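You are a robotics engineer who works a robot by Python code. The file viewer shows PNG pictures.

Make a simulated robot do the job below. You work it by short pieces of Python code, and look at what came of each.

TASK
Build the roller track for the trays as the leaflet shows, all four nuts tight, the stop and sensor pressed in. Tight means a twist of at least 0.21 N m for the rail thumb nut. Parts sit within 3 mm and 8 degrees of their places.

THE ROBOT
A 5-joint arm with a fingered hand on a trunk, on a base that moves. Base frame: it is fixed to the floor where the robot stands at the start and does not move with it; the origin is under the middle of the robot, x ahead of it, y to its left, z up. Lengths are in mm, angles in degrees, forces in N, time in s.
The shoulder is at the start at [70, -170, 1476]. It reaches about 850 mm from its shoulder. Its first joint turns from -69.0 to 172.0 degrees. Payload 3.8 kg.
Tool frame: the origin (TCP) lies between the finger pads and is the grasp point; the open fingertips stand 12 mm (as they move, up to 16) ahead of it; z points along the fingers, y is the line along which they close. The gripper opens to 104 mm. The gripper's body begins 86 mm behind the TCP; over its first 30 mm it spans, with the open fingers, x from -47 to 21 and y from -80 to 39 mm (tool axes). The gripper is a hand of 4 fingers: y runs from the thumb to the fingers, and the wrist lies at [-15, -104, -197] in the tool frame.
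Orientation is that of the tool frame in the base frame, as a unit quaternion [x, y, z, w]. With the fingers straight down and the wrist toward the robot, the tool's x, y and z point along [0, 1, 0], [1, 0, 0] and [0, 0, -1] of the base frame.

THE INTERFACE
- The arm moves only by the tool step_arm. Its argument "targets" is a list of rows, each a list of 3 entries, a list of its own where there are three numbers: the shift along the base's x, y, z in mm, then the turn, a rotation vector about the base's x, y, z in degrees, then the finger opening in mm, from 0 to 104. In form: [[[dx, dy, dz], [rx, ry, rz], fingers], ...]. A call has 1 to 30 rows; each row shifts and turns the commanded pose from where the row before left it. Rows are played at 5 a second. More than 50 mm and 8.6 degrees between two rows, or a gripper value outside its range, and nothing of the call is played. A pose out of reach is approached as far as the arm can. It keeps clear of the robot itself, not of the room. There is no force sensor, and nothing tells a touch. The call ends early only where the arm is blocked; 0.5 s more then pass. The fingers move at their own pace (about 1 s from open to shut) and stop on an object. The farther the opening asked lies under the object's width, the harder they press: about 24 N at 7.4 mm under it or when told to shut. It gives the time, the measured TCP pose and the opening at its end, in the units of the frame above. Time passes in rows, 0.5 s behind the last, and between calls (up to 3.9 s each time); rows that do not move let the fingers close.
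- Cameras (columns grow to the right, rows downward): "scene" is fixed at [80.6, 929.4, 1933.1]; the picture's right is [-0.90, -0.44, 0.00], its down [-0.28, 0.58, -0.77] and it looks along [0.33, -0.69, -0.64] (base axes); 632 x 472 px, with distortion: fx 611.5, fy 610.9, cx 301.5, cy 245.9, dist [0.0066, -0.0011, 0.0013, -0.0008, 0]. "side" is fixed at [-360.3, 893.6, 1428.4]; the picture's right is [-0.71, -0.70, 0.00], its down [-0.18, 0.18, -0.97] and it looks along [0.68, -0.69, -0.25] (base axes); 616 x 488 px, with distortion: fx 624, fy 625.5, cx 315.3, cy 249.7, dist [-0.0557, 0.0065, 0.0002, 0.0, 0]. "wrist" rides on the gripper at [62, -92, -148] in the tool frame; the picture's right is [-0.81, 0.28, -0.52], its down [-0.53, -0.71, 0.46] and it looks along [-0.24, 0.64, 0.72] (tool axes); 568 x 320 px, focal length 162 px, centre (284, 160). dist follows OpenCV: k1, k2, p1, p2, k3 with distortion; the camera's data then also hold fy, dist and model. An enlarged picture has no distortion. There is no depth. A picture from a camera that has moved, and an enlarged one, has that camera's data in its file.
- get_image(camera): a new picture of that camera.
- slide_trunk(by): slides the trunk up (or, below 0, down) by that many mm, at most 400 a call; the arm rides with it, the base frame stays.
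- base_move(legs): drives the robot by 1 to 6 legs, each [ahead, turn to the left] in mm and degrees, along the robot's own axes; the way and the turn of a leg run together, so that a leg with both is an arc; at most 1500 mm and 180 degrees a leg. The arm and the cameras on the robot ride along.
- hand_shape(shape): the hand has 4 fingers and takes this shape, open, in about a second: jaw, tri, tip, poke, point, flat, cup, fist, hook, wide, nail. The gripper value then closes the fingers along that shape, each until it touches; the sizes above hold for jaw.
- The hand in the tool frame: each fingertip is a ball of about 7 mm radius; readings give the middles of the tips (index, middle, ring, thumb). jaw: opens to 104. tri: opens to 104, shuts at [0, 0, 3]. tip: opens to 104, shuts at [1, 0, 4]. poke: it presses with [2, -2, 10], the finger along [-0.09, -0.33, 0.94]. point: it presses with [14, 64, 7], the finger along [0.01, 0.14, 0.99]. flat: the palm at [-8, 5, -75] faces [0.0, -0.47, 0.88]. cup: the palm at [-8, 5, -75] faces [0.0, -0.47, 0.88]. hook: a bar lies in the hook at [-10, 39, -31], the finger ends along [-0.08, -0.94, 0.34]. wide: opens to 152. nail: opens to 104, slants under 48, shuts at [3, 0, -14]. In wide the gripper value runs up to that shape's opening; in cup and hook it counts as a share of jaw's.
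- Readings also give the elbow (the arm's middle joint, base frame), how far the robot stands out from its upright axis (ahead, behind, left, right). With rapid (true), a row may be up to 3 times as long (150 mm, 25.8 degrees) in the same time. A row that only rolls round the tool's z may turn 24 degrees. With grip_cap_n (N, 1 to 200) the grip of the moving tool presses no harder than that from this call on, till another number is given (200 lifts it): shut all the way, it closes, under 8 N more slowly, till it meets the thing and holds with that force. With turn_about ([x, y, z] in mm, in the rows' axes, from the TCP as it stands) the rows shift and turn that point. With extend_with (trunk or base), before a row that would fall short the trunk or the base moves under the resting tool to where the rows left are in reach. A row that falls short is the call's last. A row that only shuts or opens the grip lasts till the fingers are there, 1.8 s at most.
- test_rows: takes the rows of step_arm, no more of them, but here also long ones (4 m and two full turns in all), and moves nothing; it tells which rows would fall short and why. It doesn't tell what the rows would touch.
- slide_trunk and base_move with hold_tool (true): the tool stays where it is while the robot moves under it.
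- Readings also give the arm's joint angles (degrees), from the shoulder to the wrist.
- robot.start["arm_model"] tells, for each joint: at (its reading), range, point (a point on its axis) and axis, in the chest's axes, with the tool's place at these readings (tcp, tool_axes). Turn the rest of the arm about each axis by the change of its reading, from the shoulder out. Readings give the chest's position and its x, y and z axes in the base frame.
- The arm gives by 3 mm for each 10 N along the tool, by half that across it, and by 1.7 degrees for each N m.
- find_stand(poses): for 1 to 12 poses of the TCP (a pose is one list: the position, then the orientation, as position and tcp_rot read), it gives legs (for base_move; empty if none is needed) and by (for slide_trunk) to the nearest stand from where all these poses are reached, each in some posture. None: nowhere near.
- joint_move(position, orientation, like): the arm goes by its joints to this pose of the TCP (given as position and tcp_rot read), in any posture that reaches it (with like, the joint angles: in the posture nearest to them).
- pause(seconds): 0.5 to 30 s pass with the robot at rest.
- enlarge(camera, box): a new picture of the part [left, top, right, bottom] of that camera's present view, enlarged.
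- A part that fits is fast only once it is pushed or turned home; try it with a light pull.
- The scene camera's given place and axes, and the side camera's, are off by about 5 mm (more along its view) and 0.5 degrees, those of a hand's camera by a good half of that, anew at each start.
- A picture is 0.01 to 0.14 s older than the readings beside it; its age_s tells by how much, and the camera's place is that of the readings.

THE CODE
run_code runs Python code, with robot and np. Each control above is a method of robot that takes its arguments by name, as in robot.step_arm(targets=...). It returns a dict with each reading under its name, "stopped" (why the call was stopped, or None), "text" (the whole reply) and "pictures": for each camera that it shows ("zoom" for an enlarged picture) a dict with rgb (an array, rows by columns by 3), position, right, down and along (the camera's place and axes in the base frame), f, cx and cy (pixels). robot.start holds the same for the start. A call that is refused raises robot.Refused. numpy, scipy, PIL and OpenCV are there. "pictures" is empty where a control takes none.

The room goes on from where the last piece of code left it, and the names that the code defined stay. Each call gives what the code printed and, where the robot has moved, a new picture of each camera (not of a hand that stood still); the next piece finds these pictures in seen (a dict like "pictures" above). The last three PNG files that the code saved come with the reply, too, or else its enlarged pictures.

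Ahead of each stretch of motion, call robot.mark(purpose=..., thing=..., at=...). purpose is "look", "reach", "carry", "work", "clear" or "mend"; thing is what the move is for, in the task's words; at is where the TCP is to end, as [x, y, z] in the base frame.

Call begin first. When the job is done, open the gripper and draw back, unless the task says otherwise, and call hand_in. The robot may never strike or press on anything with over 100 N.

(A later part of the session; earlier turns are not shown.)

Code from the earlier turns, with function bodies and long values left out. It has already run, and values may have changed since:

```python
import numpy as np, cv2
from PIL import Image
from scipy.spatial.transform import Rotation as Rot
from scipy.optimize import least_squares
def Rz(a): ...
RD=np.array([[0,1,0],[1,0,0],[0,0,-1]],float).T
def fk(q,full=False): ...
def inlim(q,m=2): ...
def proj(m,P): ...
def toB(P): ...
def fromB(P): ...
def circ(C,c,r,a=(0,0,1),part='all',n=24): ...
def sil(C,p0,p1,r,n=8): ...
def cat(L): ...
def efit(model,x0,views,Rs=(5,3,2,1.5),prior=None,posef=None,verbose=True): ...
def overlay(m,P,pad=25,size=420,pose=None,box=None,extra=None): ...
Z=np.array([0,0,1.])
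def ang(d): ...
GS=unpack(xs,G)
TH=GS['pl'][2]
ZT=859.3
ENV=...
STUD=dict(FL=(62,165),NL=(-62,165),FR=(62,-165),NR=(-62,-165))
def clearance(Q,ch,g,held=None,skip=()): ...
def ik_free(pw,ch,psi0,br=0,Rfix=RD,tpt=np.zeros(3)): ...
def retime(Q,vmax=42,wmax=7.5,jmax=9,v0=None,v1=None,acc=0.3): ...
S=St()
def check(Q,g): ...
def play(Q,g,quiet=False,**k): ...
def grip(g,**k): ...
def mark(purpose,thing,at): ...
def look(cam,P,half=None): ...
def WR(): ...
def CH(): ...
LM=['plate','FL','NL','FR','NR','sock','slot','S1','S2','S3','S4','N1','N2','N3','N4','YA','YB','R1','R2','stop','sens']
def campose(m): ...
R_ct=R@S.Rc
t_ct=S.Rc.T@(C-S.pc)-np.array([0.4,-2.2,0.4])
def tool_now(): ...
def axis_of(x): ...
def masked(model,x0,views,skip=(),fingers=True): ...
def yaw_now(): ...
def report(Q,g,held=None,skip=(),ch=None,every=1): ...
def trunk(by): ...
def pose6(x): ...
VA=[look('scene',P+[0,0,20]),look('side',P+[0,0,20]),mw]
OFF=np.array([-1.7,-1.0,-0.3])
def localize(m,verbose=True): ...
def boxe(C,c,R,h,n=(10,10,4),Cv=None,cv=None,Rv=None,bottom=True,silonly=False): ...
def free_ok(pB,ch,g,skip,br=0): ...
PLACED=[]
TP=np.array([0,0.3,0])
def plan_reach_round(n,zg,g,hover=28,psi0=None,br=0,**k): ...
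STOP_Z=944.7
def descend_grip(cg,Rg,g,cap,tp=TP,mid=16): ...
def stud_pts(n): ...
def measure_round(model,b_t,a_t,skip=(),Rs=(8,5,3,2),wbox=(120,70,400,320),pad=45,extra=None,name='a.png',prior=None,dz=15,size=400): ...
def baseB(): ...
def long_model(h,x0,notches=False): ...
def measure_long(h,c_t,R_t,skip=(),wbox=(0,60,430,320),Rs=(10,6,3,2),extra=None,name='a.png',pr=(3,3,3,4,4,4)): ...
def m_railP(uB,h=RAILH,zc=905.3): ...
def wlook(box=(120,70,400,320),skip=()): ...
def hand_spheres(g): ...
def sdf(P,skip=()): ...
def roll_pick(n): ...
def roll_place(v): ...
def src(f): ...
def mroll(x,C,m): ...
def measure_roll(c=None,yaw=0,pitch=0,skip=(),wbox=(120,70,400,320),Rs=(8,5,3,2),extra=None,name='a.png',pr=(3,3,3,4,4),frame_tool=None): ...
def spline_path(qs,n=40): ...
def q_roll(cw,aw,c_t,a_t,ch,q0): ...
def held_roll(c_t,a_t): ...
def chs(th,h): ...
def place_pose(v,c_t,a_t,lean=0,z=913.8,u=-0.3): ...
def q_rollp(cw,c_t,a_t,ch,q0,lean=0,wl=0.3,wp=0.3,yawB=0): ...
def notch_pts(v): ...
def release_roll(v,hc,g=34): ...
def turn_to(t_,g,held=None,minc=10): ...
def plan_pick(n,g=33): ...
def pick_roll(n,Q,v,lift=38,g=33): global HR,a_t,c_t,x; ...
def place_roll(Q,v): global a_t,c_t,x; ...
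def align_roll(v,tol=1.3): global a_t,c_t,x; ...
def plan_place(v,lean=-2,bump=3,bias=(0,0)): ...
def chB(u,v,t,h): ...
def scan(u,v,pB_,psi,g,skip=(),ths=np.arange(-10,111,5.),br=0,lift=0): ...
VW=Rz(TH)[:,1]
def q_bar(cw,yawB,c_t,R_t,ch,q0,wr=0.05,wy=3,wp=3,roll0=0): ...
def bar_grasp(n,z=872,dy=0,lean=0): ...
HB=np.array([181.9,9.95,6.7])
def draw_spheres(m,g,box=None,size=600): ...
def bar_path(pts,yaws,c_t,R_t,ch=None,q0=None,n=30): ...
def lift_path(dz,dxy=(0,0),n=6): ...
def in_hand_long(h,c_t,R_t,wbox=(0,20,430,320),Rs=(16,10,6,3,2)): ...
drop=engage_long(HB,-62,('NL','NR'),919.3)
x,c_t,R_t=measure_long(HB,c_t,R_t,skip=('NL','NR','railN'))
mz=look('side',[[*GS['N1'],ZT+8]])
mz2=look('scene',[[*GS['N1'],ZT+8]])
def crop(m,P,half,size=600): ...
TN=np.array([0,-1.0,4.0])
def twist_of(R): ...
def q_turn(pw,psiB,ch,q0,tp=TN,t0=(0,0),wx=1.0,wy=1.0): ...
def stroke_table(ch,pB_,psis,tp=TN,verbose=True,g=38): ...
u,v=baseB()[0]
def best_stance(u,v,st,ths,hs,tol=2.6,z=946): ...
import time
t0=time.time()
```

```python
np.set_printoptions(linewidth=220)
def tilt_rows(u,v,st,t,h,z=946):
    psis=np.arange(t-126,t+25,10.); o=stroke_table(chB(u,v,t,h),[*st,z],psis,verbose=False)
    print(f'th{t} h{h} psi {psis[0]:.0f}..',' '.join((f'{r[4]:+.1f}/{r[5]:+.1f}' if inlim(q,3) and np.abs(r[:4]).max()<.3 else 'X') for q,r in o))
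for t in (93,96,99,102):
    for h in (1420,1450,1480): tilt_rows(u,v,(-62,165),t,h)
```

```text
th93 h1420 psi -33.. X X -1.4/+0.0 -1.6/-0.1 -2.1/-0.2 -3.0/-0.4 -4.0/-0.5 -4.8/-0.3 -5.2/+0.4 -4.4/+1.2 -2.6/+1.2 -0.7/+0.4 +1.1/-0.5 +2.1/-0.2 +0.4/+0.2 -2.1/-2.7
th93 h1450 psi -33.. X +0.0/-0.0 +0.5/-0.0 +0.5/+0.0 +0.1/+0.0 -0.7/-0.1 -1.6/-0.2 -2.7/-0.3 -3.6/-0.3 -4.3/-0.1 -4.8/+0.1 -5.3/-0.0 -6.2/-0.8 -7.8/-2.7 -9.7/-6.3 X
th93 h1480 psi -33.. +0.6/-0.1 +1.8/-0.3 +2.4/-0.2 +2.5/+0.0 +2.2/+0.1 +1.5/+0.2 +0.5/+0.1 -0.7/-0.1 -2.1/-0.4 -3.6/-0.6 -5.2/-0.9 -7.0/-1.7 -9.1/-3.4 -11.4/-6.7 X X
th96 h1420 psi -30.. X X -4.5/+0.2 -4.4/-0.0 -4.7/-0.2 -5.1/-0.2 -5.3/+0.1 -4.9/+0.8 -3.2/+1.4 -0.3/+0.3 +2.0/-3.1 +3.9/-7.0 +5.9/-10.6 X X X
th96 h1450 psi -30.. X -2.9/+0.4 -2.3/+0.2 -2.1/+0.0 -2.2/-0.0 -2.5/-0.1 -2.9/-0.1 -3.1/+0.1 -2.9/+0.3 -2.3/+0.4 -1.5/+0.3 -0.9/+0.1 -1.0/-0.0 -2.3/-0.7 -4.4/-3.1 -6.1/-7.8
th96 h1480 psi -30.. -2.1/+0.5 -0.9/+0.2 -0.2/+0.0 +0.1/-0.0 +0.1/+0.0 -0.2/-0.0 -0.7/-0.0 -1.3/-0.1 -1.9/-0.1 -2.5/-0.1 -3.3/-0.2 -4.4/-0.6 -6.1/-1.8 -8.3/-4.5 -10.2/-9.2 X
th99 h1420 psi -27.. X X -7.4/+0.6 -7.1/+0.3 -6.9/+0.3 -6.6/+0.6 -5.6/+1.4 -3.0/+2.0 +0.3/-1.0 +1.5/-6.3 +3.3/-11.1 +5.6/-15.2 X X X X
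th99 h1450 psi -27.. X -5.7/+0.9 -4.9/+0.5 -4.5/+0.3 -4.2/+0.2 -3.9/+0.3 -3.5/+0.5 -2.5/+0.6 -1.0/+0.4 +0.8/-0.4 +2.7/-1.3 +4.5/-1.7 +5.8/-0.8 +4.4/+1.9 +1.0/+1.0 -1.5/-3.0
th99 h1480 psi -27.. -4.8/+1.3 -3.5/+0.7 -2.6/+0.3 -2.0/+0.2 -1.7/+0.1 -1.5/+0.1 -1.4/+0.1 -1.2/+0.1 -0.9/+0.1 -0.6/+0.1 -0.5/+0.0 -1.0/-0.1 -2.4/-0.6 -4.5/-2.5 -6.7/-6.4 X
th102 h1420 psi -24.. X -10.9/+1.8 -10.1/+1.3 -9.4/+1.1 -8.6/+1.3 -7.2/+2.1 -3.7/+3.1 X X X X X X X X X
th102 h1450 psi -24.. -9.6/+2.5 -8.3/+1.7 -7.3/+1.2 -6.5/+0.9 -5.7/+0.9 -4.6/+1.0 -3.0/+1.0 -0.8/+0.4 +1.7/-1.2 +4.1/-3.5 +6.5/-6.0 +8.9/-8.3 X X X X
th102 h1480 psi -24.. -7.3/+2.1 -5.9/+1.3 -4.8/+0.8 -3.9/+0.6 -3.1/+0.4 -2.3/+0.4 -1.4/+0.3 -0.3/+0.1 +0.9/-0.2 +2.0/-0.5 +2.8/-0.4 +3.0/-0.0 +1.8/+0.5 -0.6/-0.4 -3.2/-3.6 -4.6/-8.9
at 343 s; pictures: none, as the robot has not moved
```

```python
def m_nut(x,C,m):
    a=axis_of(x); b=np.asarray(x[:3])
    return cat([circ(C,b+a*15.4,13.35,a,part='back',n=32),sil(C,b+a*5.5,b+a*14,13.8,6),circ(C,b+a*4.5,13.5,a,part='front',n=28),circ(C,b+a*15.7,4.53,a,n=20)])
_localize=localize
def localize(m,verbose=True):
    C,R=m['pose']; Rt=R.T@R_ct; pt=C-Rt@t_ct
    dp=np.linalg.norm(pt-S.p-OFF); dr=np.degrees(Rot.from_matrix(Rt@S.R.T).magnitude())
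    if len(m['lm'])<90 or dp>4 or dr>0.9:
        print('PnP doubtful',round(dp,1),round(dr,2),'-> keeping the model pose'); S.pn,S.Rn=tool_now(); m['pose']=(S.pn+S.Rn@t_ct,R_ct@S.Rn.T); return
    _localize(m,verbose)
p,R=tool_now(); up=1480-CH()[0][2]
mark('clear','yellow bar',p+[0,0,up]); grip(34); S.held=None; trunk(up)
mark('reach','nut',[*GS['N1'],874.3]); turn_to(98.5,34)
mw=wlook((0,60,430,320)); BAR={}
for n,uu,sk in (('barF',61.8,('FL','FR','railF','barF')),('barN',-62.1,('NL','NR','railN','barN'))):
    x0=np.array([*fromB([uu,0,926.2]),0,0,TH+90]); P=fromB([uu,0,926])+np.outer([-185,0,185],VW)
    VA=[look('scene',P),look('side',P),mw]; mm=masked(long_model(HB,x0),x0,VA,sk); BAR[n]=efit(mm,x0,VA,Rs=(6,3,2),prior=lambda x:(x-x0)/3); print(n,toB(BAR[n][:3]).round(2),BAR[n][3:].round(2)-[0,0,TH])
    PLACED.append((lambda xb:(lambda C,m:boxe(C,*pose6(xb),HB,(30,3,1))))(BAR[n]))
Image.fromarray(VA[1]['rgb']).save('a.png')
print(baseB(),CH()[0],[(p_,q.round().tolist(),round(c)) for p_,q,m_,c in free_ok([19,285,874],CH(),38,('N1','bench'))])
```

```text
t 344.2 stop None | B [-57.8  -0.1 934.5] yawB 1.6 | meas-cmd [ 0.8 -0.5  0.9] [-0.01  0.18 -0.1 ] | g 34.3 | q [-29.7  41.  129.5 -96.6  97.3] dq [ 0.1 -0.2 -0.1  0.  -0.1] | chest [  78.5 -367.1 1385.2] H 86.66
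tips [[8.0, 24.4, 4.3], [-9.3, 24.5, 4.1], [-24.5, -5.8, -57.0], [-0.3, -24.9, 2.6]]
t 345.8 stop None | B [ -58.6    0.1 1028.6] yawB 1.7 | meas-cmd [-1.1 -0.2  0.4] [-0.09  0.07 -0.02] | g 33.1 | q [-29.7  41.  129.6 -96.9  97.3] dq [ 0.1 -0.2  0.  -0.3 -0.1] | chest [  79.7 -367.3 1479.9] H 86.66
sweep (83.3, 'barN', 0, 6, 1) ends [-493. -182. 1480.] 98.5 tcp [[-102.0, 78.0], [-158.0, 147.0]]
t 347.8 stop None | B [-159.2  149.1 1030.3] yawB 23.5 | meas-cmd [-2.  -0.5  2. ] [-0.14 -0.17 -0.23] | g 33.1 | q [-29.7  41.1 129.7 -96.9  97.4] dq [ 0.1 -0.1  0.1 -0.3 -0. ] | chest [  79.2 -366.9 1479.9] H 108.65
pnp 185 0.82 tool B [-160.64  148.29 1028.27] vs expected [-1.65 -0.33 -0.19] [ 0.06  0.07 -0.  ] vs reading [ 0.4 -0.  -1.7] rot left [ 0.07 -0.13 -0.01]
Traceback (most recent call last):
  File "code152", line 17, in <module>
    VA=[look('scene',P),look('side',P),mw]; mm=masked(long_model(HB,x0),x0,VA,sk); BAR[n]=efit(mm,x0,VA,Rs=(6,3,2),prior=lambda x:(x-x0)/3); print(n,toB(BAR[n][:3]).round(2),BAR[n][3:].round(2)-[0,0,TH])
                                                                                          ~~~~^^^^^^^^^^^^^^^^^^^^^^^^^^^^^^^^^^^^^^^^^^^^^
  File "code16", line 41, in efit
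    off,w=find_edges(m,uv,nr,Rr*m.get('rs',1)); data.append((uv+nr*off[:,None],nr,w/m.get('rs',1)))
          ~~~~~~~~~~^^^^^^^^^^^^^^^^^^^^^^^^^^
  File "code16", line 25, in find_edges
    prof=prof+cv2.remap(g,xy[...,0],xy[...,1],cv2.INTER_LINEAR,borderMode=cv2.BORDER_REPLICATE)/3
              ~~~~~~~~~^^^^^^^^^^^^^^^^^^^^^^^^^^^^^^^^^^^^^^^^^^^^^^^^^^^^^^^^^^^^^^^^^^^^^^^^
cv2.error: OpenCV(4.12.0) /io/opencv/modules/imgproc/src/imgwarp.cpp:1703: error: (-215:Assertion failed) !_map1.empty() in function 'remap'
at 348 s; pictures: scene, wrist, side, 3517_zoom.png, 3518_zoom.png, 3519_zoom.png
```

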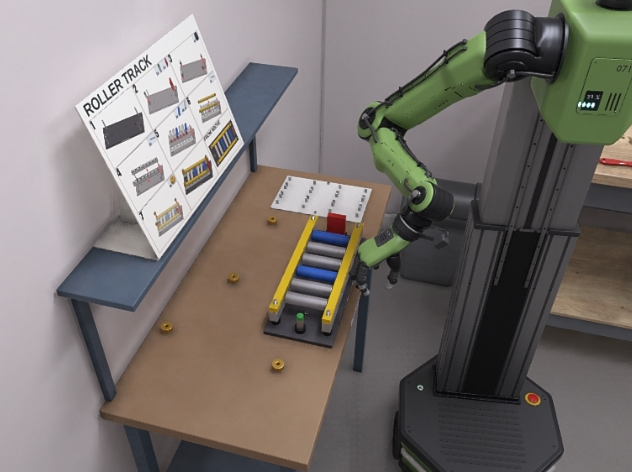

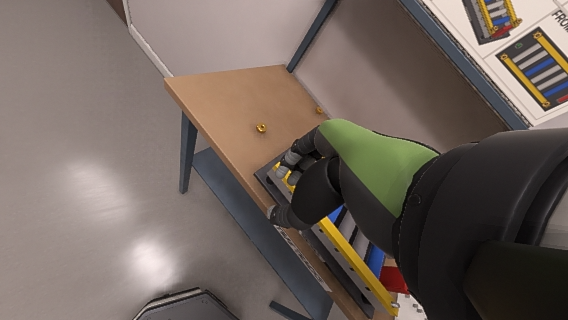

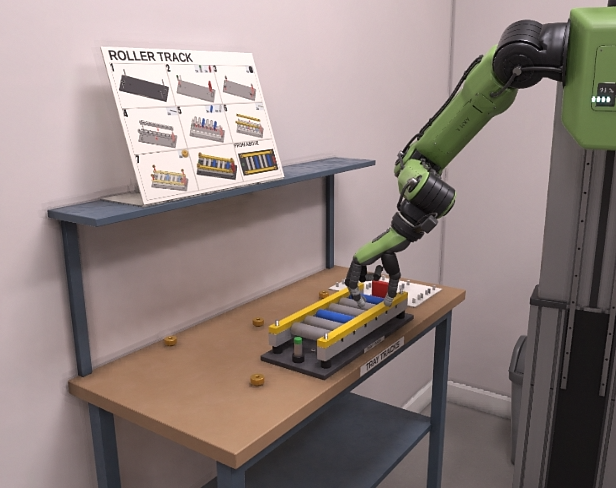

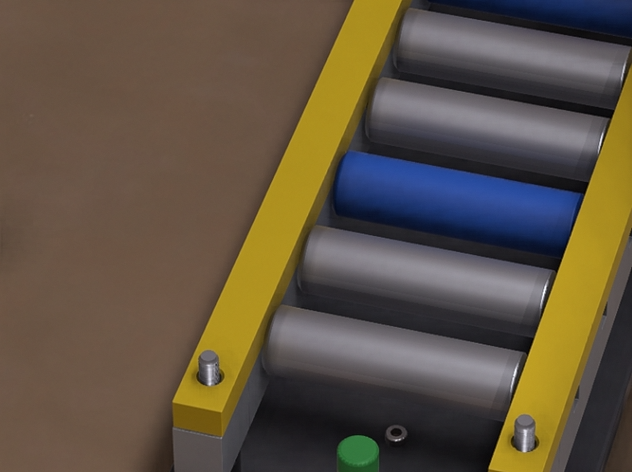

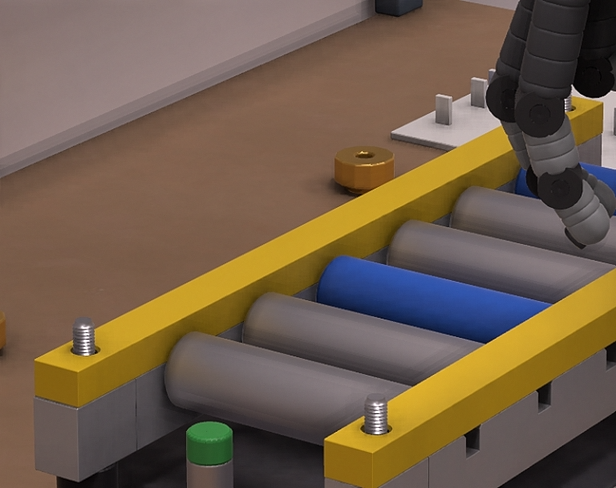

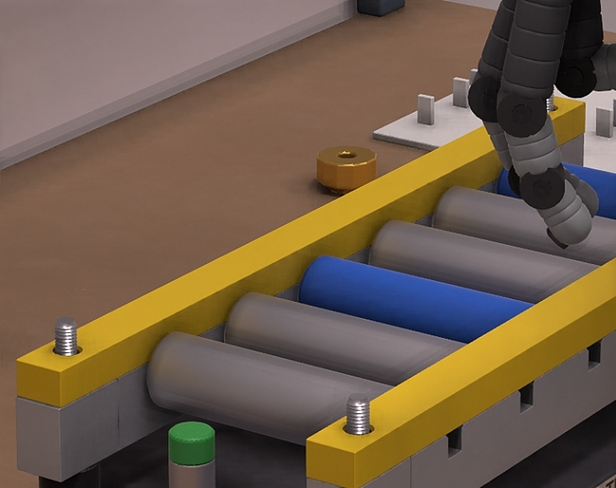

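```python
_efit=efit
def efit(model,x0,views,**k):
    pf=k.get('posef') or (lambda x,m:campose(m))
    vs=[m for m in views if len(model(np.array(x0,float),pf(np.array(x0,float),m)[0],m)[0])>0]
    return _efit(model,x0,vs,**k)
BAR={}
for n,uu,sk in (('barF',61.8,('FL','FR','railF','barF')),('barN',-62.1,('NL','NR','railN','barN'))):
    x0=np.array([*fromB([uu,0,926.2]),0,0,TH+90]); P=fromB([uu,0,926])+np.outer([-185,0,185],VW)
    VA=[look('scene',P),look('side',P),mw]; mm=masked(long_model(HB,x0),x0,VA,sk); BAR[n]=efit(mm,x0,VA,Rs=(6,3,2),prior=lambda x:(x-x0)/3); print(n,toB(BAR[n][:3]).round(2),BAR[n][3:].round(2)-[0,0,TH])
    PLACED.append((lambda xb:(lambda C,m:boxe(C,*pose6(xb),HB,(30,3,1))))(BAR[n]))
Image.fromarray(VA[1]['rgb']).save('a.png')
print(baseB(),CH()[0],[(p_,q.round().tolist(),round(c)) for p_,q,m_,c in free_ok([19,285,874],CH(),38,('N1','bench'))])
tilt_rows(*baseB()[0],(-62,165),round(baseB()[1],1),1480)
Qp,c,Rg=plan_reach_round('N1',874.3,38,hover=26); Q=retime(Qp); report(Q,38); print(check(Q,38))
```

```text
fit med 0.09 used [178, 136] [180, 138]
barF [ 61.6   -0.03 926.32] [ 0.07       -0.34       90.01562631]
fit med 0.15 used [192, 174, 108] [194, 175, 109]
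barN [-62.43   0.57 926.39] [ 0.05       -0.2        90.02562631]
(array([-492.0129892 , -181.55456816]), np.float64(98.7361837457321)) [  77.4627905  -367.909147   1479.57525642] [(np.float64(22.0), [4.0, 36.0, 55.0, -50.0, 77.0], 64)]
th98.7 h1480 psi -27.. -4.5/+1.2 -3.2/+0.6 -2.3/+0.3 -1.8/+0.1 -1.5/+0.1 -1.3/+0.0 -1.3/+0.1 -1.2/+0.1 -1.0/+0.1 -0.8/+0.1 -0.8/+0.0 -1.4/-0.1 -2.7/-0.7 -4.9/-2.6 -7.0/-6.6 X
   [-161.  148. 1028.] yaw 24 tilt 2 q [-30.  41. 130. -97.  97.] clear 97 NL 6
   [-155.  155. 1026.] yaw 24 tilt 2 q [-29.  41. 128. -96.  97.] clear 91 NL 6
   [-142.  170. 1020.] yaw 24 tilt 1 q [-27.  42. 124. -94.  96.] clear 79 NL 6
   [-122.  193. 1011.] yaw 23 tilt 1 q [-23.  42. 118. -91.  94.] clear 66 NL 6
   [-95. 218. 998.] yaw 22 tilt 2 q [-19.  42. 110. -87.  92.] clear 64 NL 6
   [-68. 240. 984.] yaw 21 tilt 3 q [-15.  42. 102. -83.  90.] clear 63 barN 12
   [-42. 258. 970.] yaw 21 tilt 3 q [-11.  41.  94. -78.  88.] clear 67 barN 12
   [-17. 271. 955.] yaw 21 tilt 4 q [ -8.  41.  85. -72.  86.] clear 70 N1 0
   [  4. 280. 938.] yaw 21 tilt 4 q [ -4.  40.  77. -66.  83.] clear 53 N1 0
   [ 15. 284. 921.] yaw 21 tilt 3 q [ -2.  39.  70. -61.  81.] clear 37 N1 12
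   [ 18. 285. 907.] yaw 22 tilt 2 q [ -0.  38.  66. -58.  79.] clear 23 N1 12
   [ 18. 285. 900.] yaw 22 tilt 2 q [  1.  38.  64. -56.  79.] clear 17 N1 12
every row is in reach
at 348 s; pictures: scene, wrist, side, a.png
```

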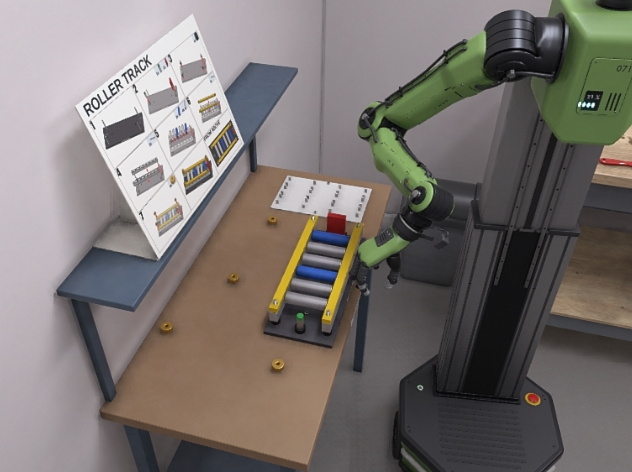

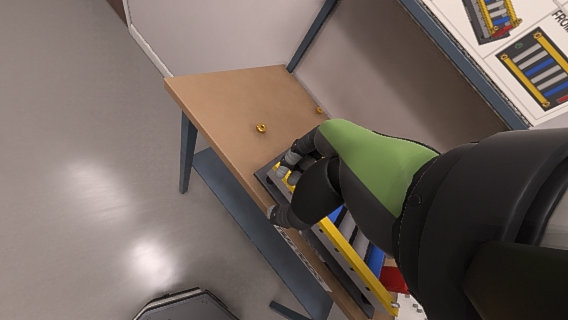

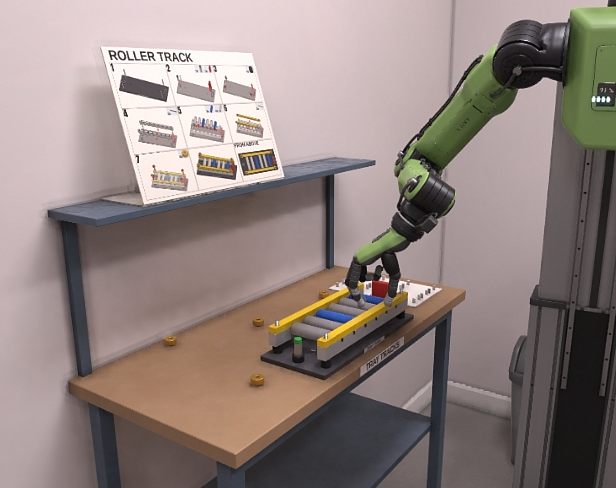

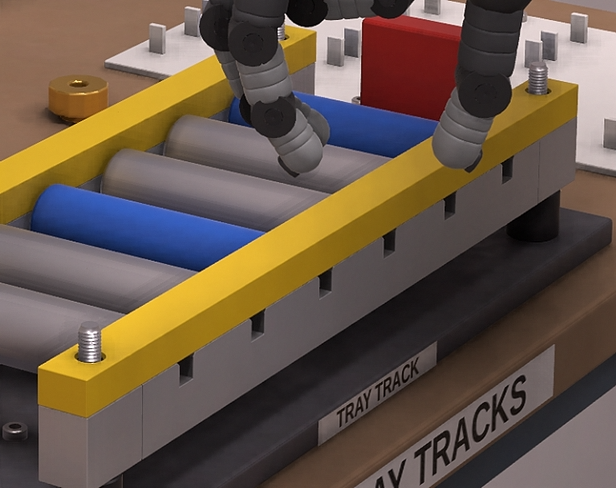

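```python
play(Q,np.linspace(34,39,len(Q)-1))
p,R=tool_now()
x,b_t,a_t=measure_round(m_nut,R.T@(np.array([*GS['N1'],ZT])-p),R.T@Z,skip=('N1',),dz=10,pad=60,wbox=(120,70,430,320))
print(S.tips)
```

```text
t 350.5 stop None | B [ 22.9 284.8 901.6] yawB 22.0 | meas-cmd [2.3 0.3 1.1] [-0.21 -0.19 -0.23] | g 38.0 | q [  1.   38.   63.2 -56.3  78.5] dq [ 0.4  0.1 -0.5 -0.2 -0.2] | chest [  79.5 -367.2 1479.9] H 108.64
pnp 136 0.76 tool B [ 19.44 284.89 900.85] vs expected [0.95 0.28 0.59] [-0.09 -0.32 -0.12] vs reading [-1.7  0.5 -0.5] rot left [ 0.07 -0.23 -0.05]
fit med 0.32 used [62, 60, 53] [62, 62, 53]
foot B [ 19.   284.46 859.28] lean B [-0.35  0.5 ] in tool [ 0.24 -1.78 41.54] [-0.001  0.027 -1.   ] change [-0.07 -0.9   0.59]
[[  8.8  27.5   4.4]
 [ -8.5  27.1   4.3]
 [-24.8  -7.3 -55.2]
 [ -0.5 -26.5   2.4]]
at 350 s; pictures: scene, wrist, side, a.png
```

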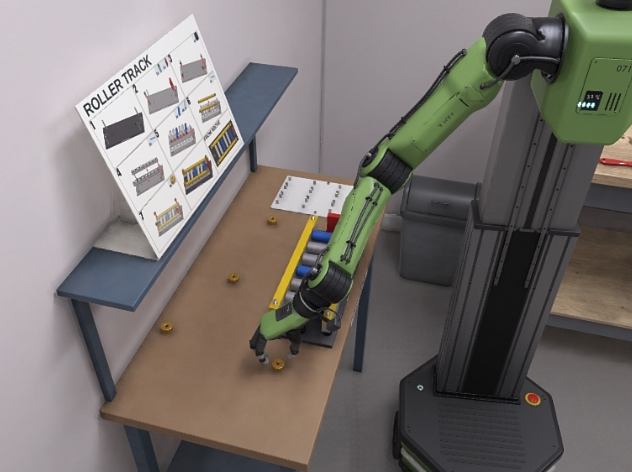

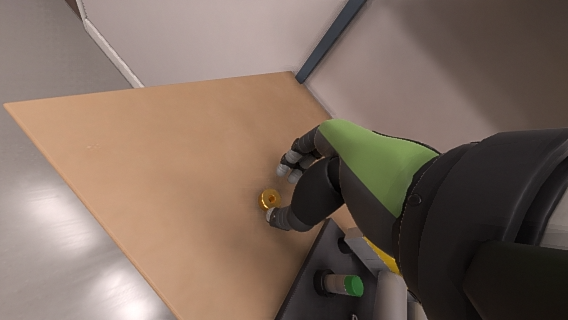

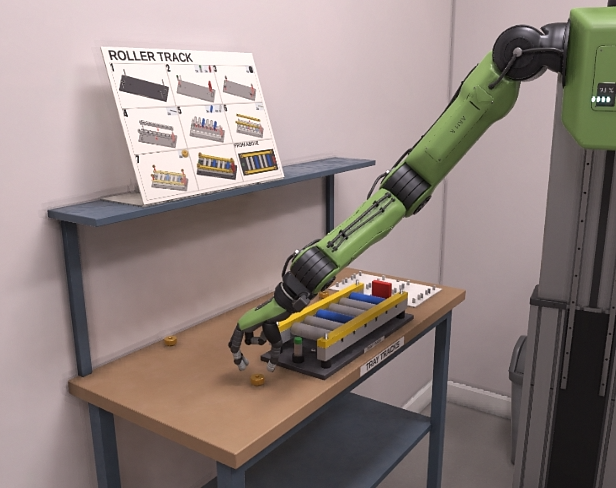

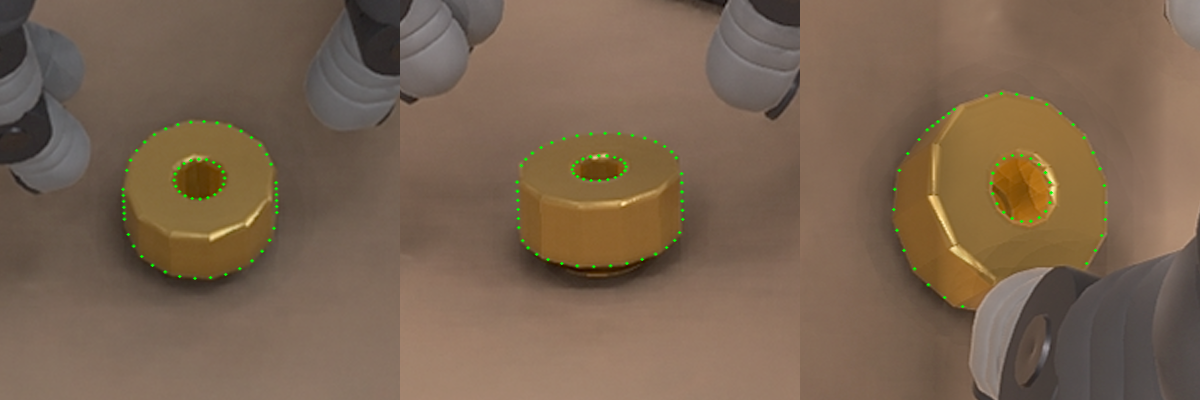

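```python
TPN=np.array([0,-0.3,0.])
def grab_nut(n,x,g=39,cap=8):
    cg=np.array([*(x[:2]+GS[n])/2,ZT+13.5]); qg,psi=ik_free(cg,CH(),yaw_now(),0,RD,TPN)
    descend_grip(cg,Rz(psi)@RD,g,cap,tp=TPN); del ENV[n]; LM.remove(n)
grab_nut('N1',x)
p,R=tool_now()
x,b_t,a_t=measure_round(m_nut,R.T@(np.array([*GS['N1'],ZT])-p),R.T@Z,dz=10,pad=60,wbox=(120,70,430,320))
def plan_nut_carry(st,b_t,a_t,psiB,gap=5,bump=12):
    held=np.array([[*(b_t+a_t*9),15.5]]); dst=fromB([*STUD[st],STOP_Z+gap])
    o=stroke_table(CH(),[*STUD[st],STOP_Z+gap+10],np.arange(psiB-120,psiB+1,10.),verbose=False); q1,r=q_turn(dst,psiB,CH(),o[-1][0],tp=b_t); print('end',q1.round(),r.round(2))
    Q=retime(opt_path2(S.q,q1,CH(),24,held=held,up0=30,up1=14,margin=18,wt=0.4,bump=bump,N=25),vmax=32); report(Q,24,held); print(check(Q,0)); return Q
Q=plan_nut_carry('NL',b_t,a_t,88)
```

```text
t 353.0 stop None | B [ 20.9 284.7 871.7] yawB 23.0 | meas-cmd [ 0.3 -0.5 -1.5] [ 0.09 -0.05 -0.14] | g 19.5 | q [  3.8  35.9  54.6 -49.1  76.4] dq [-0.3  0.1  0.   0.2  0.4] | chest [  79.2 -367.5 1479.9] H 108.65
tips [[8.2, 16.2, 4.9], [-8.6, 15.8, 4.0], [-25.7, -6.8, -58.7], [-0.4, -19.8, 2.5]]
pnp 108 0.74 tool B [ 19.54 282.94 871.78] vs expected [ 0.37 -1.76 -1.02] [ 0.44 -0.12 -0.16] vs reading [ 0.7 -1.   0.4] rot left [ 0.07 -0.23 -0.05]
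fit med 0.49 used [50, 49, 42] [50, 49, 43]
foot B [ 17.34 283.26 859.51] lean B [0.61 0.99] in tool [ 1.07 -1.93 12.28] [ 0.018  0.019 -1.   ] change [ 0.92 -1.58 -1.22]
end [-51.  68.  98. -15.  77.] [ 0. -0.  0. -0. -0. -0.]
   [ 20. 283. 872.] yaw 23 tilt 0 q [  4.  36.  55. -49.  77.] clear -6 bench 25
   [ 20. 283. 876.] yaw 24 tilt 1 q [  2.  36.  57. -49.  77.] clear -2 bench 25
   [ 19. 282. 886.] yaw 27 tilt 3 q [ -1.  38.  62. -48.  77.] clear 8 bench 25
   [ 16. 277. 902.] yaw 31 tilt 5 q [ -7.  40.  69. -47.  78.] clear 23 bench 25
   [  9. 266. 921.] yaw 38 tilt 7 q [-14.  44.  78. -45.  80.] clear 43 bench 25
   [ -1. 251. 940.] yaw 45 tilt 8 q [-22.  48.  85. -43.  81.] clear 48 barN 14
   [-12. 237. 956.] yaw 52 tilt 8 q [-29.  53.  92. -40.  83.] clear 41 barN 14
   [-23. 224. 968.] yaw 60 tilt 7 q [-35.  58.  96. -38.  84.] clear 37 barN 12
   [-35. 212. 977.] yaw 67 tilt 6 q [-41.  63. 100. -35.  85.] clear 34 NL 12
   [-45. 200. 981.] yaw 74 tilt 4 q [-46.  68. 102. -32.  85.] clear 29 NL 12
   [-54. 187. 981.] yaw 80 tilt 4 q [-50.  71. 103. -27.  83.] clear 22 NL 25
   [-60. 174. 975.] yaw 86 tilt 3 q [-52.  72. 102. -22.  81.] clear 11 NL 25
   [-61. 168. 966.] yaw 88 tilt 1 q [-52.  70. 100. -17.  78.] clear 2 NL 25
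   [-61. 167. 962.] yaw 88 tilt 0 q [-51.  68.  98. -15.  77.] clear -2 NL 25
every row is in reach
at 353 s; pictures: scene, wrist, side, a.png
```

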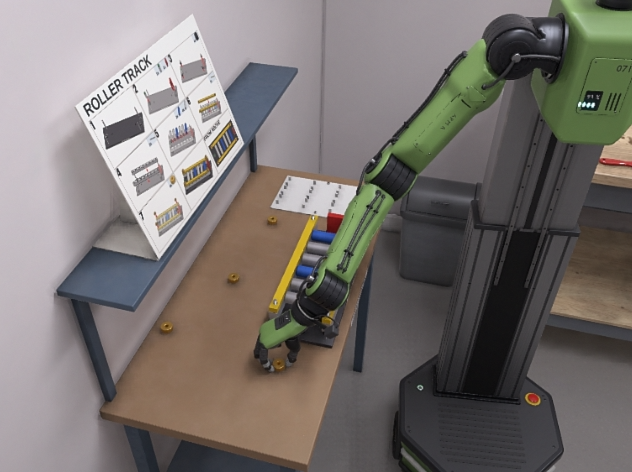

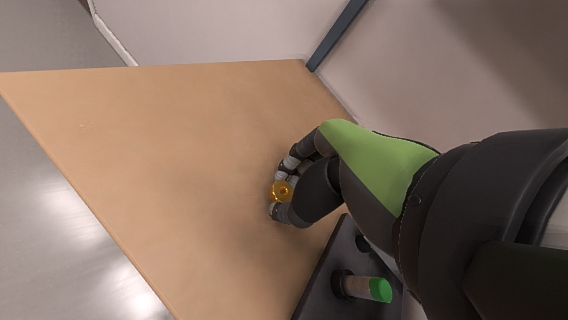

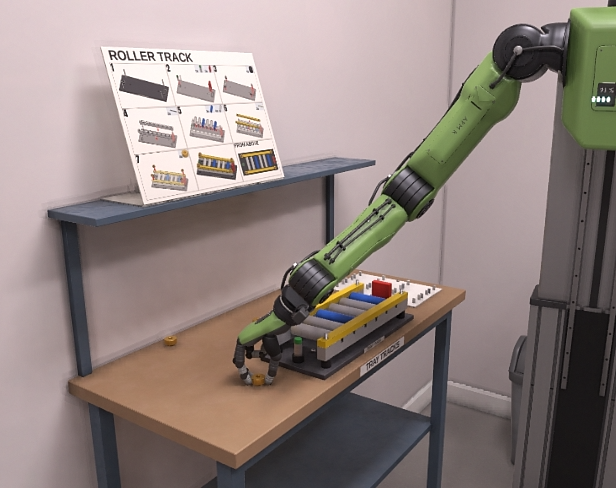

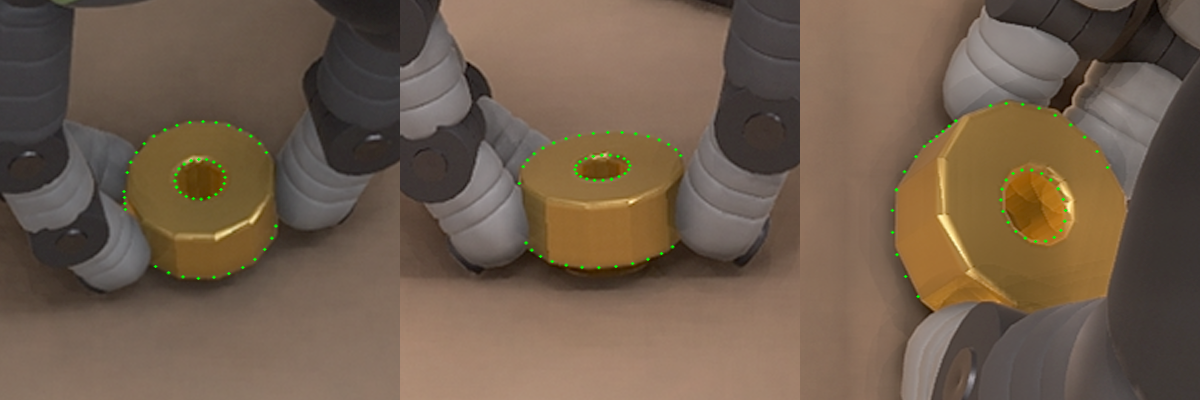

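```python
mark('carry','nut',fromB([-62,165,957])); play(Q,0)
x,b_t,a_t=measure_round(m_nut,b_t,a_t,dz=5,pad=70,extra=stud_pts('NL'),wbox=(120,70,430,320)); print(S.tips.tolist())
```

```text
t 356.0 stop None | B [-59.1 169.1 962.4] yawB 88.0 | meas-cmd [-0.8  1.3  0.2] [ 0.01 -0.25 -0.  ] | g 19.3 | q [-50.9  68.5  98.5 -15.6  76.9] dq [ 0.   0.2  0.3 -0.5  0.1] | chest [  79.8 -367.4 1479.9] H 108.65
pnp 138 0.82 tool B [-61.93 168.46 962.46] vs expected [-1.06  1.57  0.48] [-0.06 -0.56  0.1 ] vs reading [-0.9 -0.1  0.4] rot left [-0.33 -0.03  0.02]
fit med 0.34 used [12, 32, 44] [12, 34, 44]
foot B [-62.03 167.15 950.45] lean B [-3.6   0.92] in tool [ 0.18 -1.35 12.01] [ 0.053  0.017 -0.998] change [-0.89  0.58 -0.27]
[[8.2, 16.2, 4.9], [-8.4, 15.9, 2.8], [-25.0, -3.3, -66.1], [-0.8, -18.9, 2.5]]
at 356 s; pictures: scene, wrist, side, a.png
```

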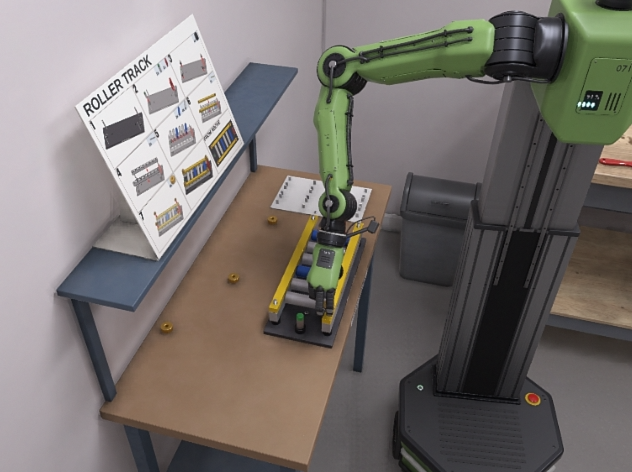

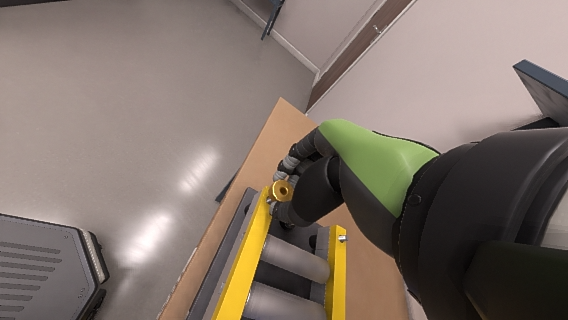

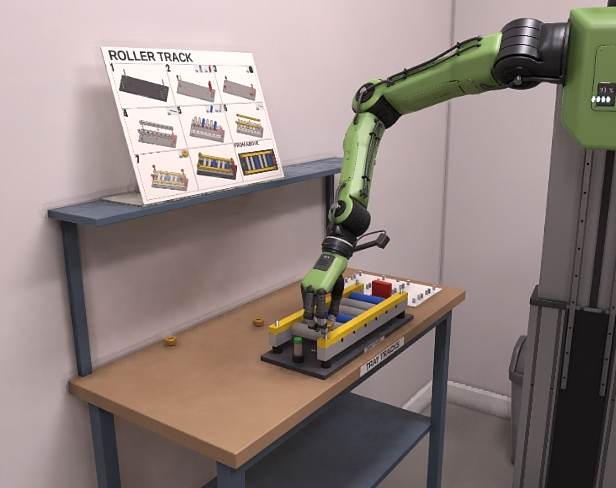

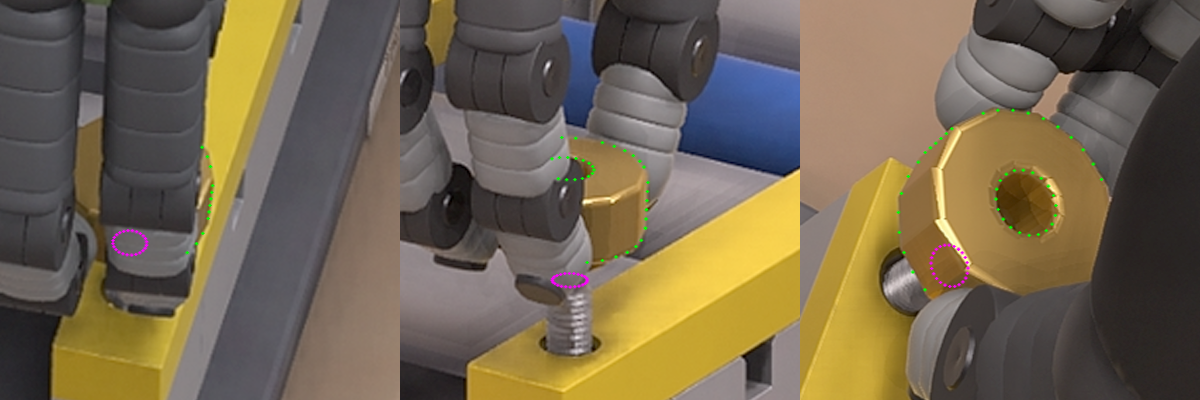

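```python
def nut_q(st,z,psiB,b_t,q0=None,dxy=(0,0)):
    return q_turn(fromB([STUD[st][0]+dxy[0],STUD[st][1]+dxy[1],z]),psiB,CH(),S.q if q0 is None else q0,tp=b_t)[0]
psi=twist_of(tool_now()[1])[0]-TH; print(psi)
Q=[S.q]
for z,d in ((STOP_Z+4,(0,0.7)),(STOP_Z+2,(0,0)),(STOP_Z+0.5,(0,0)),(STOP_Z-1.5,(0,0)),(STOP_Z-3.5,(0,0))): Q.append(nut_q('NL',z,psi,b_t,Q[-1],d))
print(np.array(Q).round(1))
play(np.array(Q),0)
x,b2,a2=measure_round(m_nut,b_t,a_t,dz=5,pad=70,skip=('NL',),extra=stud_pts('NL'),wbox=(120,70,430,320)); print(S.tips.tolist())
```

```text
88.07649918023588
[[-50.6  68.   98.8 -16.2  76.1]
 [-50.5  67.6  98.2 -15.2  76. ]
 [-50.2  66.8  97.9 -15.   75.1]
 [-49.8  66.2  97.6 -14.8  74.4]
 [-49.3  65.3  97.3 -14.6  73.5]
 [-48.8  64.5  96.9 -14.4  72.6]]
t 357.5 stop None | B [-59.5 164.7 953.9] yawB 88.0 | meas-cmd [ 0.9 -2.   0.4] [-0.33  0.15 -0.07] | g 19.0 | q [-49.2  64.9  96.8 -14.1  73.4] dq [-0.4  0.4 -0.1  0.3  0.8] | chest [  79.8 -367.1 1479.9] H 108.64
pnp 135 0.8 tool B [-62.67 165.56 953.25] vs expected [-0.85 -0.47 -0.  ] [-0.23  0.26 -0.11] vs reading [-1.6  1.3 -0.4] rot left [-0.14 -0.    0.02]
fit med 0.32 used [12, 31, 43] [12, 32, 43]
foot B [-62.68 164.75 941.07] lean B [-4.13 -0.62] in tool [-0.04 -1.11 12.15] [ 0.073  0.011 -0.997] change [-0.22  0.24  0.15]
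[[8.2, 16.2, 4.9], [-8.6, 15.8, 2.9], [-25.0, -3.3, -66.1], [-0.2, -19.1, 2.4]]
at 357 s; pictures: scene, wrist, side, a.png
```

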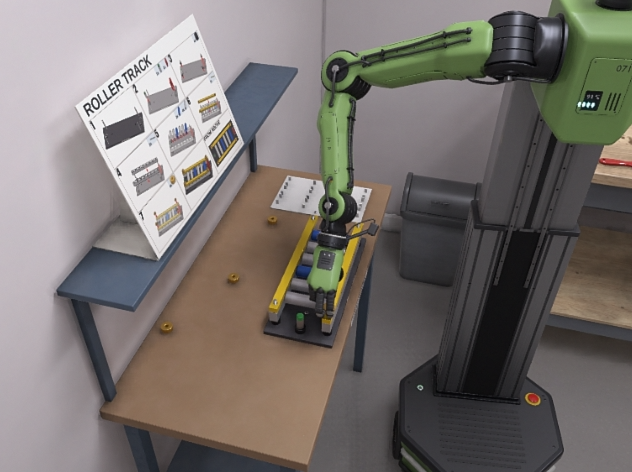

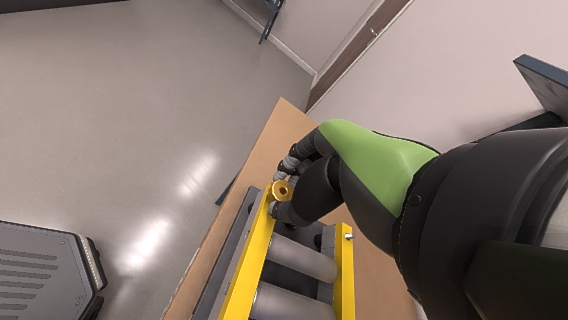

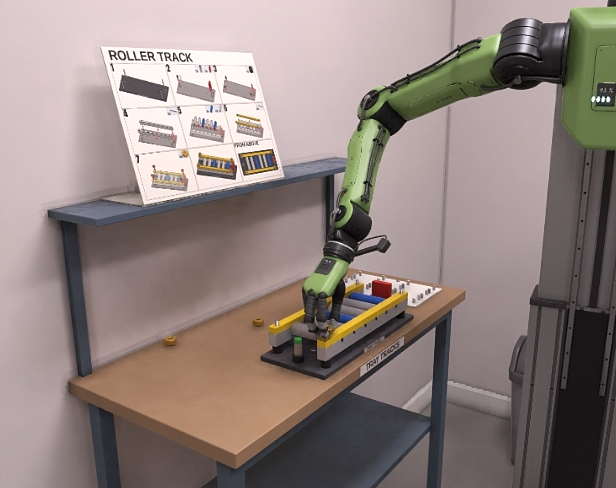

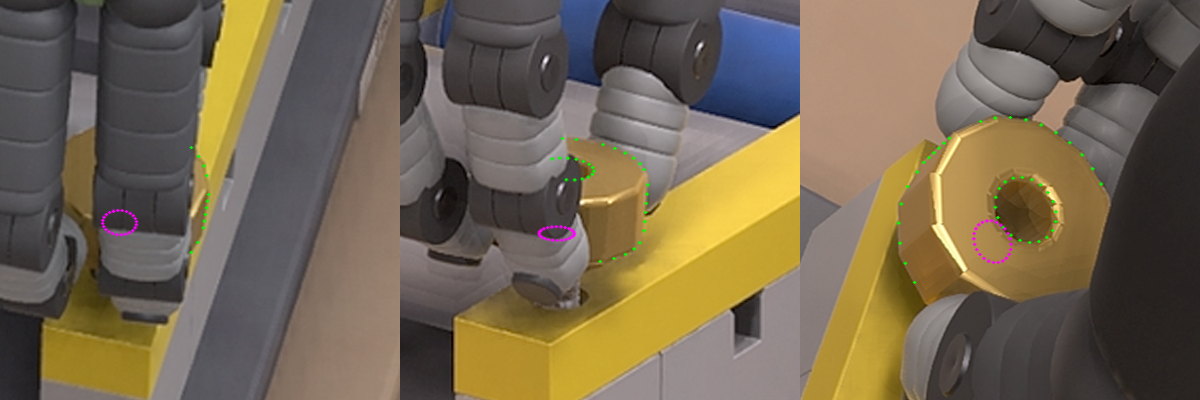

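```python
b_t,a_t=b2,a2
Q=[S.q]
for z,d in ((939.5,(0.2,0)),(937.0,(0.3,0))): Q.append(nut_q('NL',z,psi,b_t,Q[-1],d))
play(np.array(Q),0)
x,b2,a2=measure_round(m_nut,b_t,a_t,dz=5,pad=70,skip=('NL',),wbox=(120,70,430,320)); print(S.tips.tolist())
```

```text
t 358.2 stop None | B [-58.1 165.3 949.4] yawB 88.4 | meas-cmd [ 2.2 -0.7  0.1] [-0.21  0.02  0.28] | g 19.0 | q [-48.2  63.5  95.8 -13.2  71.2] dq [-0.3  0.7 -0.4  0.8  0.4] | chest [  79.8 -367.  1479.9] H 108.65
pnp 129 0.82 tool B [-61.69 165.94 949.9 ] vs expected [0.1  0.27 0.7 ] [-0.26  0.11  0.33] vs reading [-2.   1.   0.8] rot left [-0.2   0.    0.03]
fit med 0.33 used [10, 27, 43] [12, 31, 43]
foot B [-62.33 165.22 937.57] lean B [-1.34 -1.07] in tool [ 0.67 -1.16 12.3 ] [ 0.019  0.016 -1.   ] change [ 0.71 -0.05  0.14]
[[8.2, 16.2, 4.9], [-8.6, 15.8, 2.9], [-25.0, -3.3, -66.1], [-0.2, -19.1, 2.4]]
at 358 s; pictures: scene, wrist, side, a.png
```

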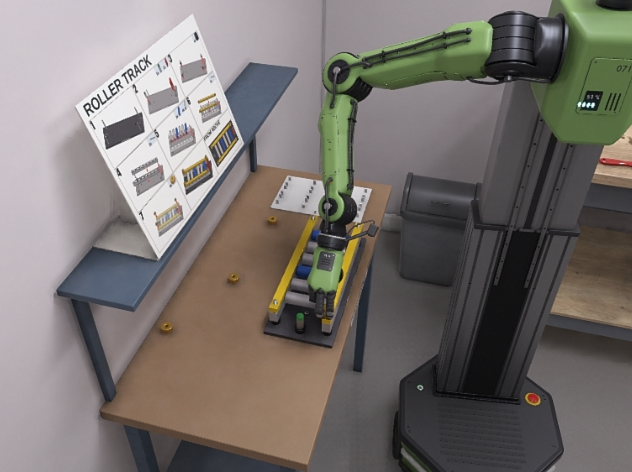

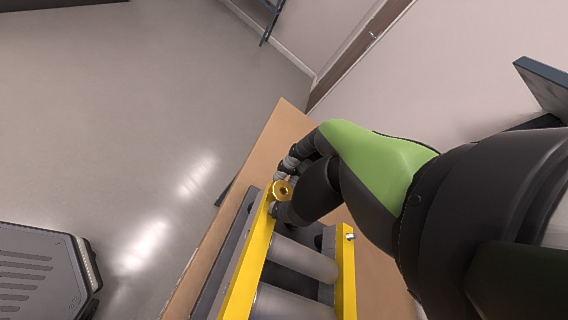

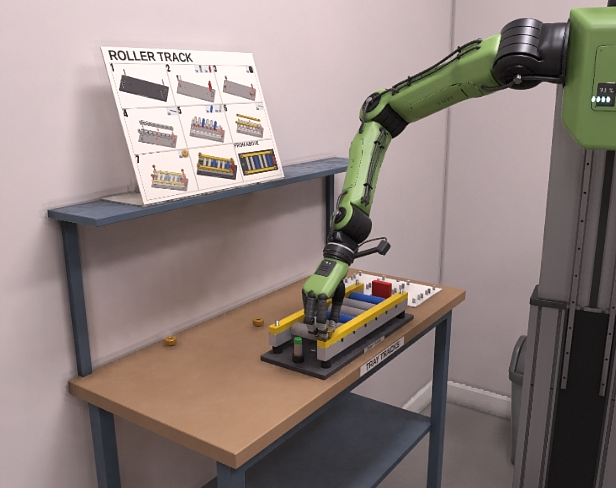

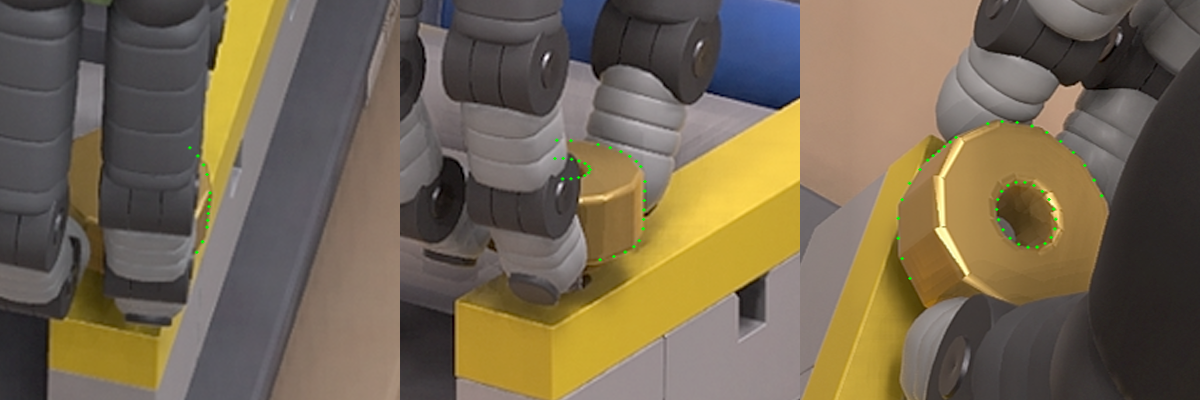

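```python
def stroke_path(st,ps0,ps1,z0,z1,tp,q0=None,step=5.,dxy=(0,0),blend=True):
    """tool point tp on the stud's axis, yaw from ps0 to ps1"""
    q=S.q if q0 is None else q0; ch=CH(); p,R=fk(q); cur=toB(ch[0]+ch[1]@(p+R@tp)); n=int(np.ceil(abs(ps1-ps0)/step)); Q=[q]; T=[]
    for t in np.linspace(0,1,n+1)[1:]:
        P=np.array([STUD[st][0]+dxy[0],STUD[st][1]+dxy[1],z0+(z1-z0)*t]); w=max(0,1-t*4)**2 if blend else 0
        P=P+(cur-[STUD[st][0]+dxy[0],STUD[st][1]+dxy[1],z0])*w
        q,r=q_turn(fromB(P),ps0+(ps1-ps0)*t,ch,q,tp); assert inlim(q,2) and np.abs(r[:4]).max()<.3,(q,r); Q.append(q); T.append(r[4:])
    S.tilt=np.array(T); return np.array(Q)
def psi_now(): return twist_of(tool_now()[1])[0]-TH
b_t,a_t=b2,a2; cn_t=b_t+a_t*8
Q=retime(stroke_path('NL',psi_now(),-14,x[2]+8-0.7,936.0+8,cn_t),wmax=8,acc=0.35); print(S.tilt[::3].round(1).tolist(),len(Q),check(Q,0))
mark('work','nut',fromB([-62,165,948])); play(Q,0)
x,b2,a2=measure_round(m_nut,b_t,a_t,dz=5,pad=70,skip=('NL',),wbox=(120,70,430,320)); print(S.tips.tolist())
```

```text
[[-1.4, -0.1], [-0.7, 0.0], [-0.9, 0.1], [-1.1, 0.1], [-1.2, 0.0], [-1.4, 0.1], [-2.0, 0.2]] 17 every row is in reach
t 361.7 stop None | B [-59.8 164.5 949.1] yawB -14.1 | meas-cmd [ 0.1 -0.3 -0.5] [-0.18  0.03 -0.15] | g 19.7 | q [-14.7  36.4  97.2 -99.5 117. ] dq [ 0.2  0.1 -0.2 -0.  -0.2] | chest [  79.4 -366.6 1480.9] H 108.65
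pnp 265 0.78 tool B [-61.76 164.02 947.91] vs expected [-0.35  0.05 -0.42] [ 0.2 -0.1  0.2] vs reading [-0.1  0.2 -0.9] rot left [ 0.02 -0.23  0.02]
fit med 0.44 used [47, 48, 44] [47, 48, 44]
foot B [-62.06 165.12 936.93] lean B [-0.7   0.96] in tool [ 0.87 -1.06 10.95] [ 0.024  0.03  -0.999] change [ 0.21  0.1  -1.35]
[[9.6, 15.5, 3.6], [-8.6, 15.8, 2.9], [-25.0, -3.3, -66.1], [-0.2, -19.1, 2.4]]
at 362 s; pictures: scene, wrist, side, a.png
```

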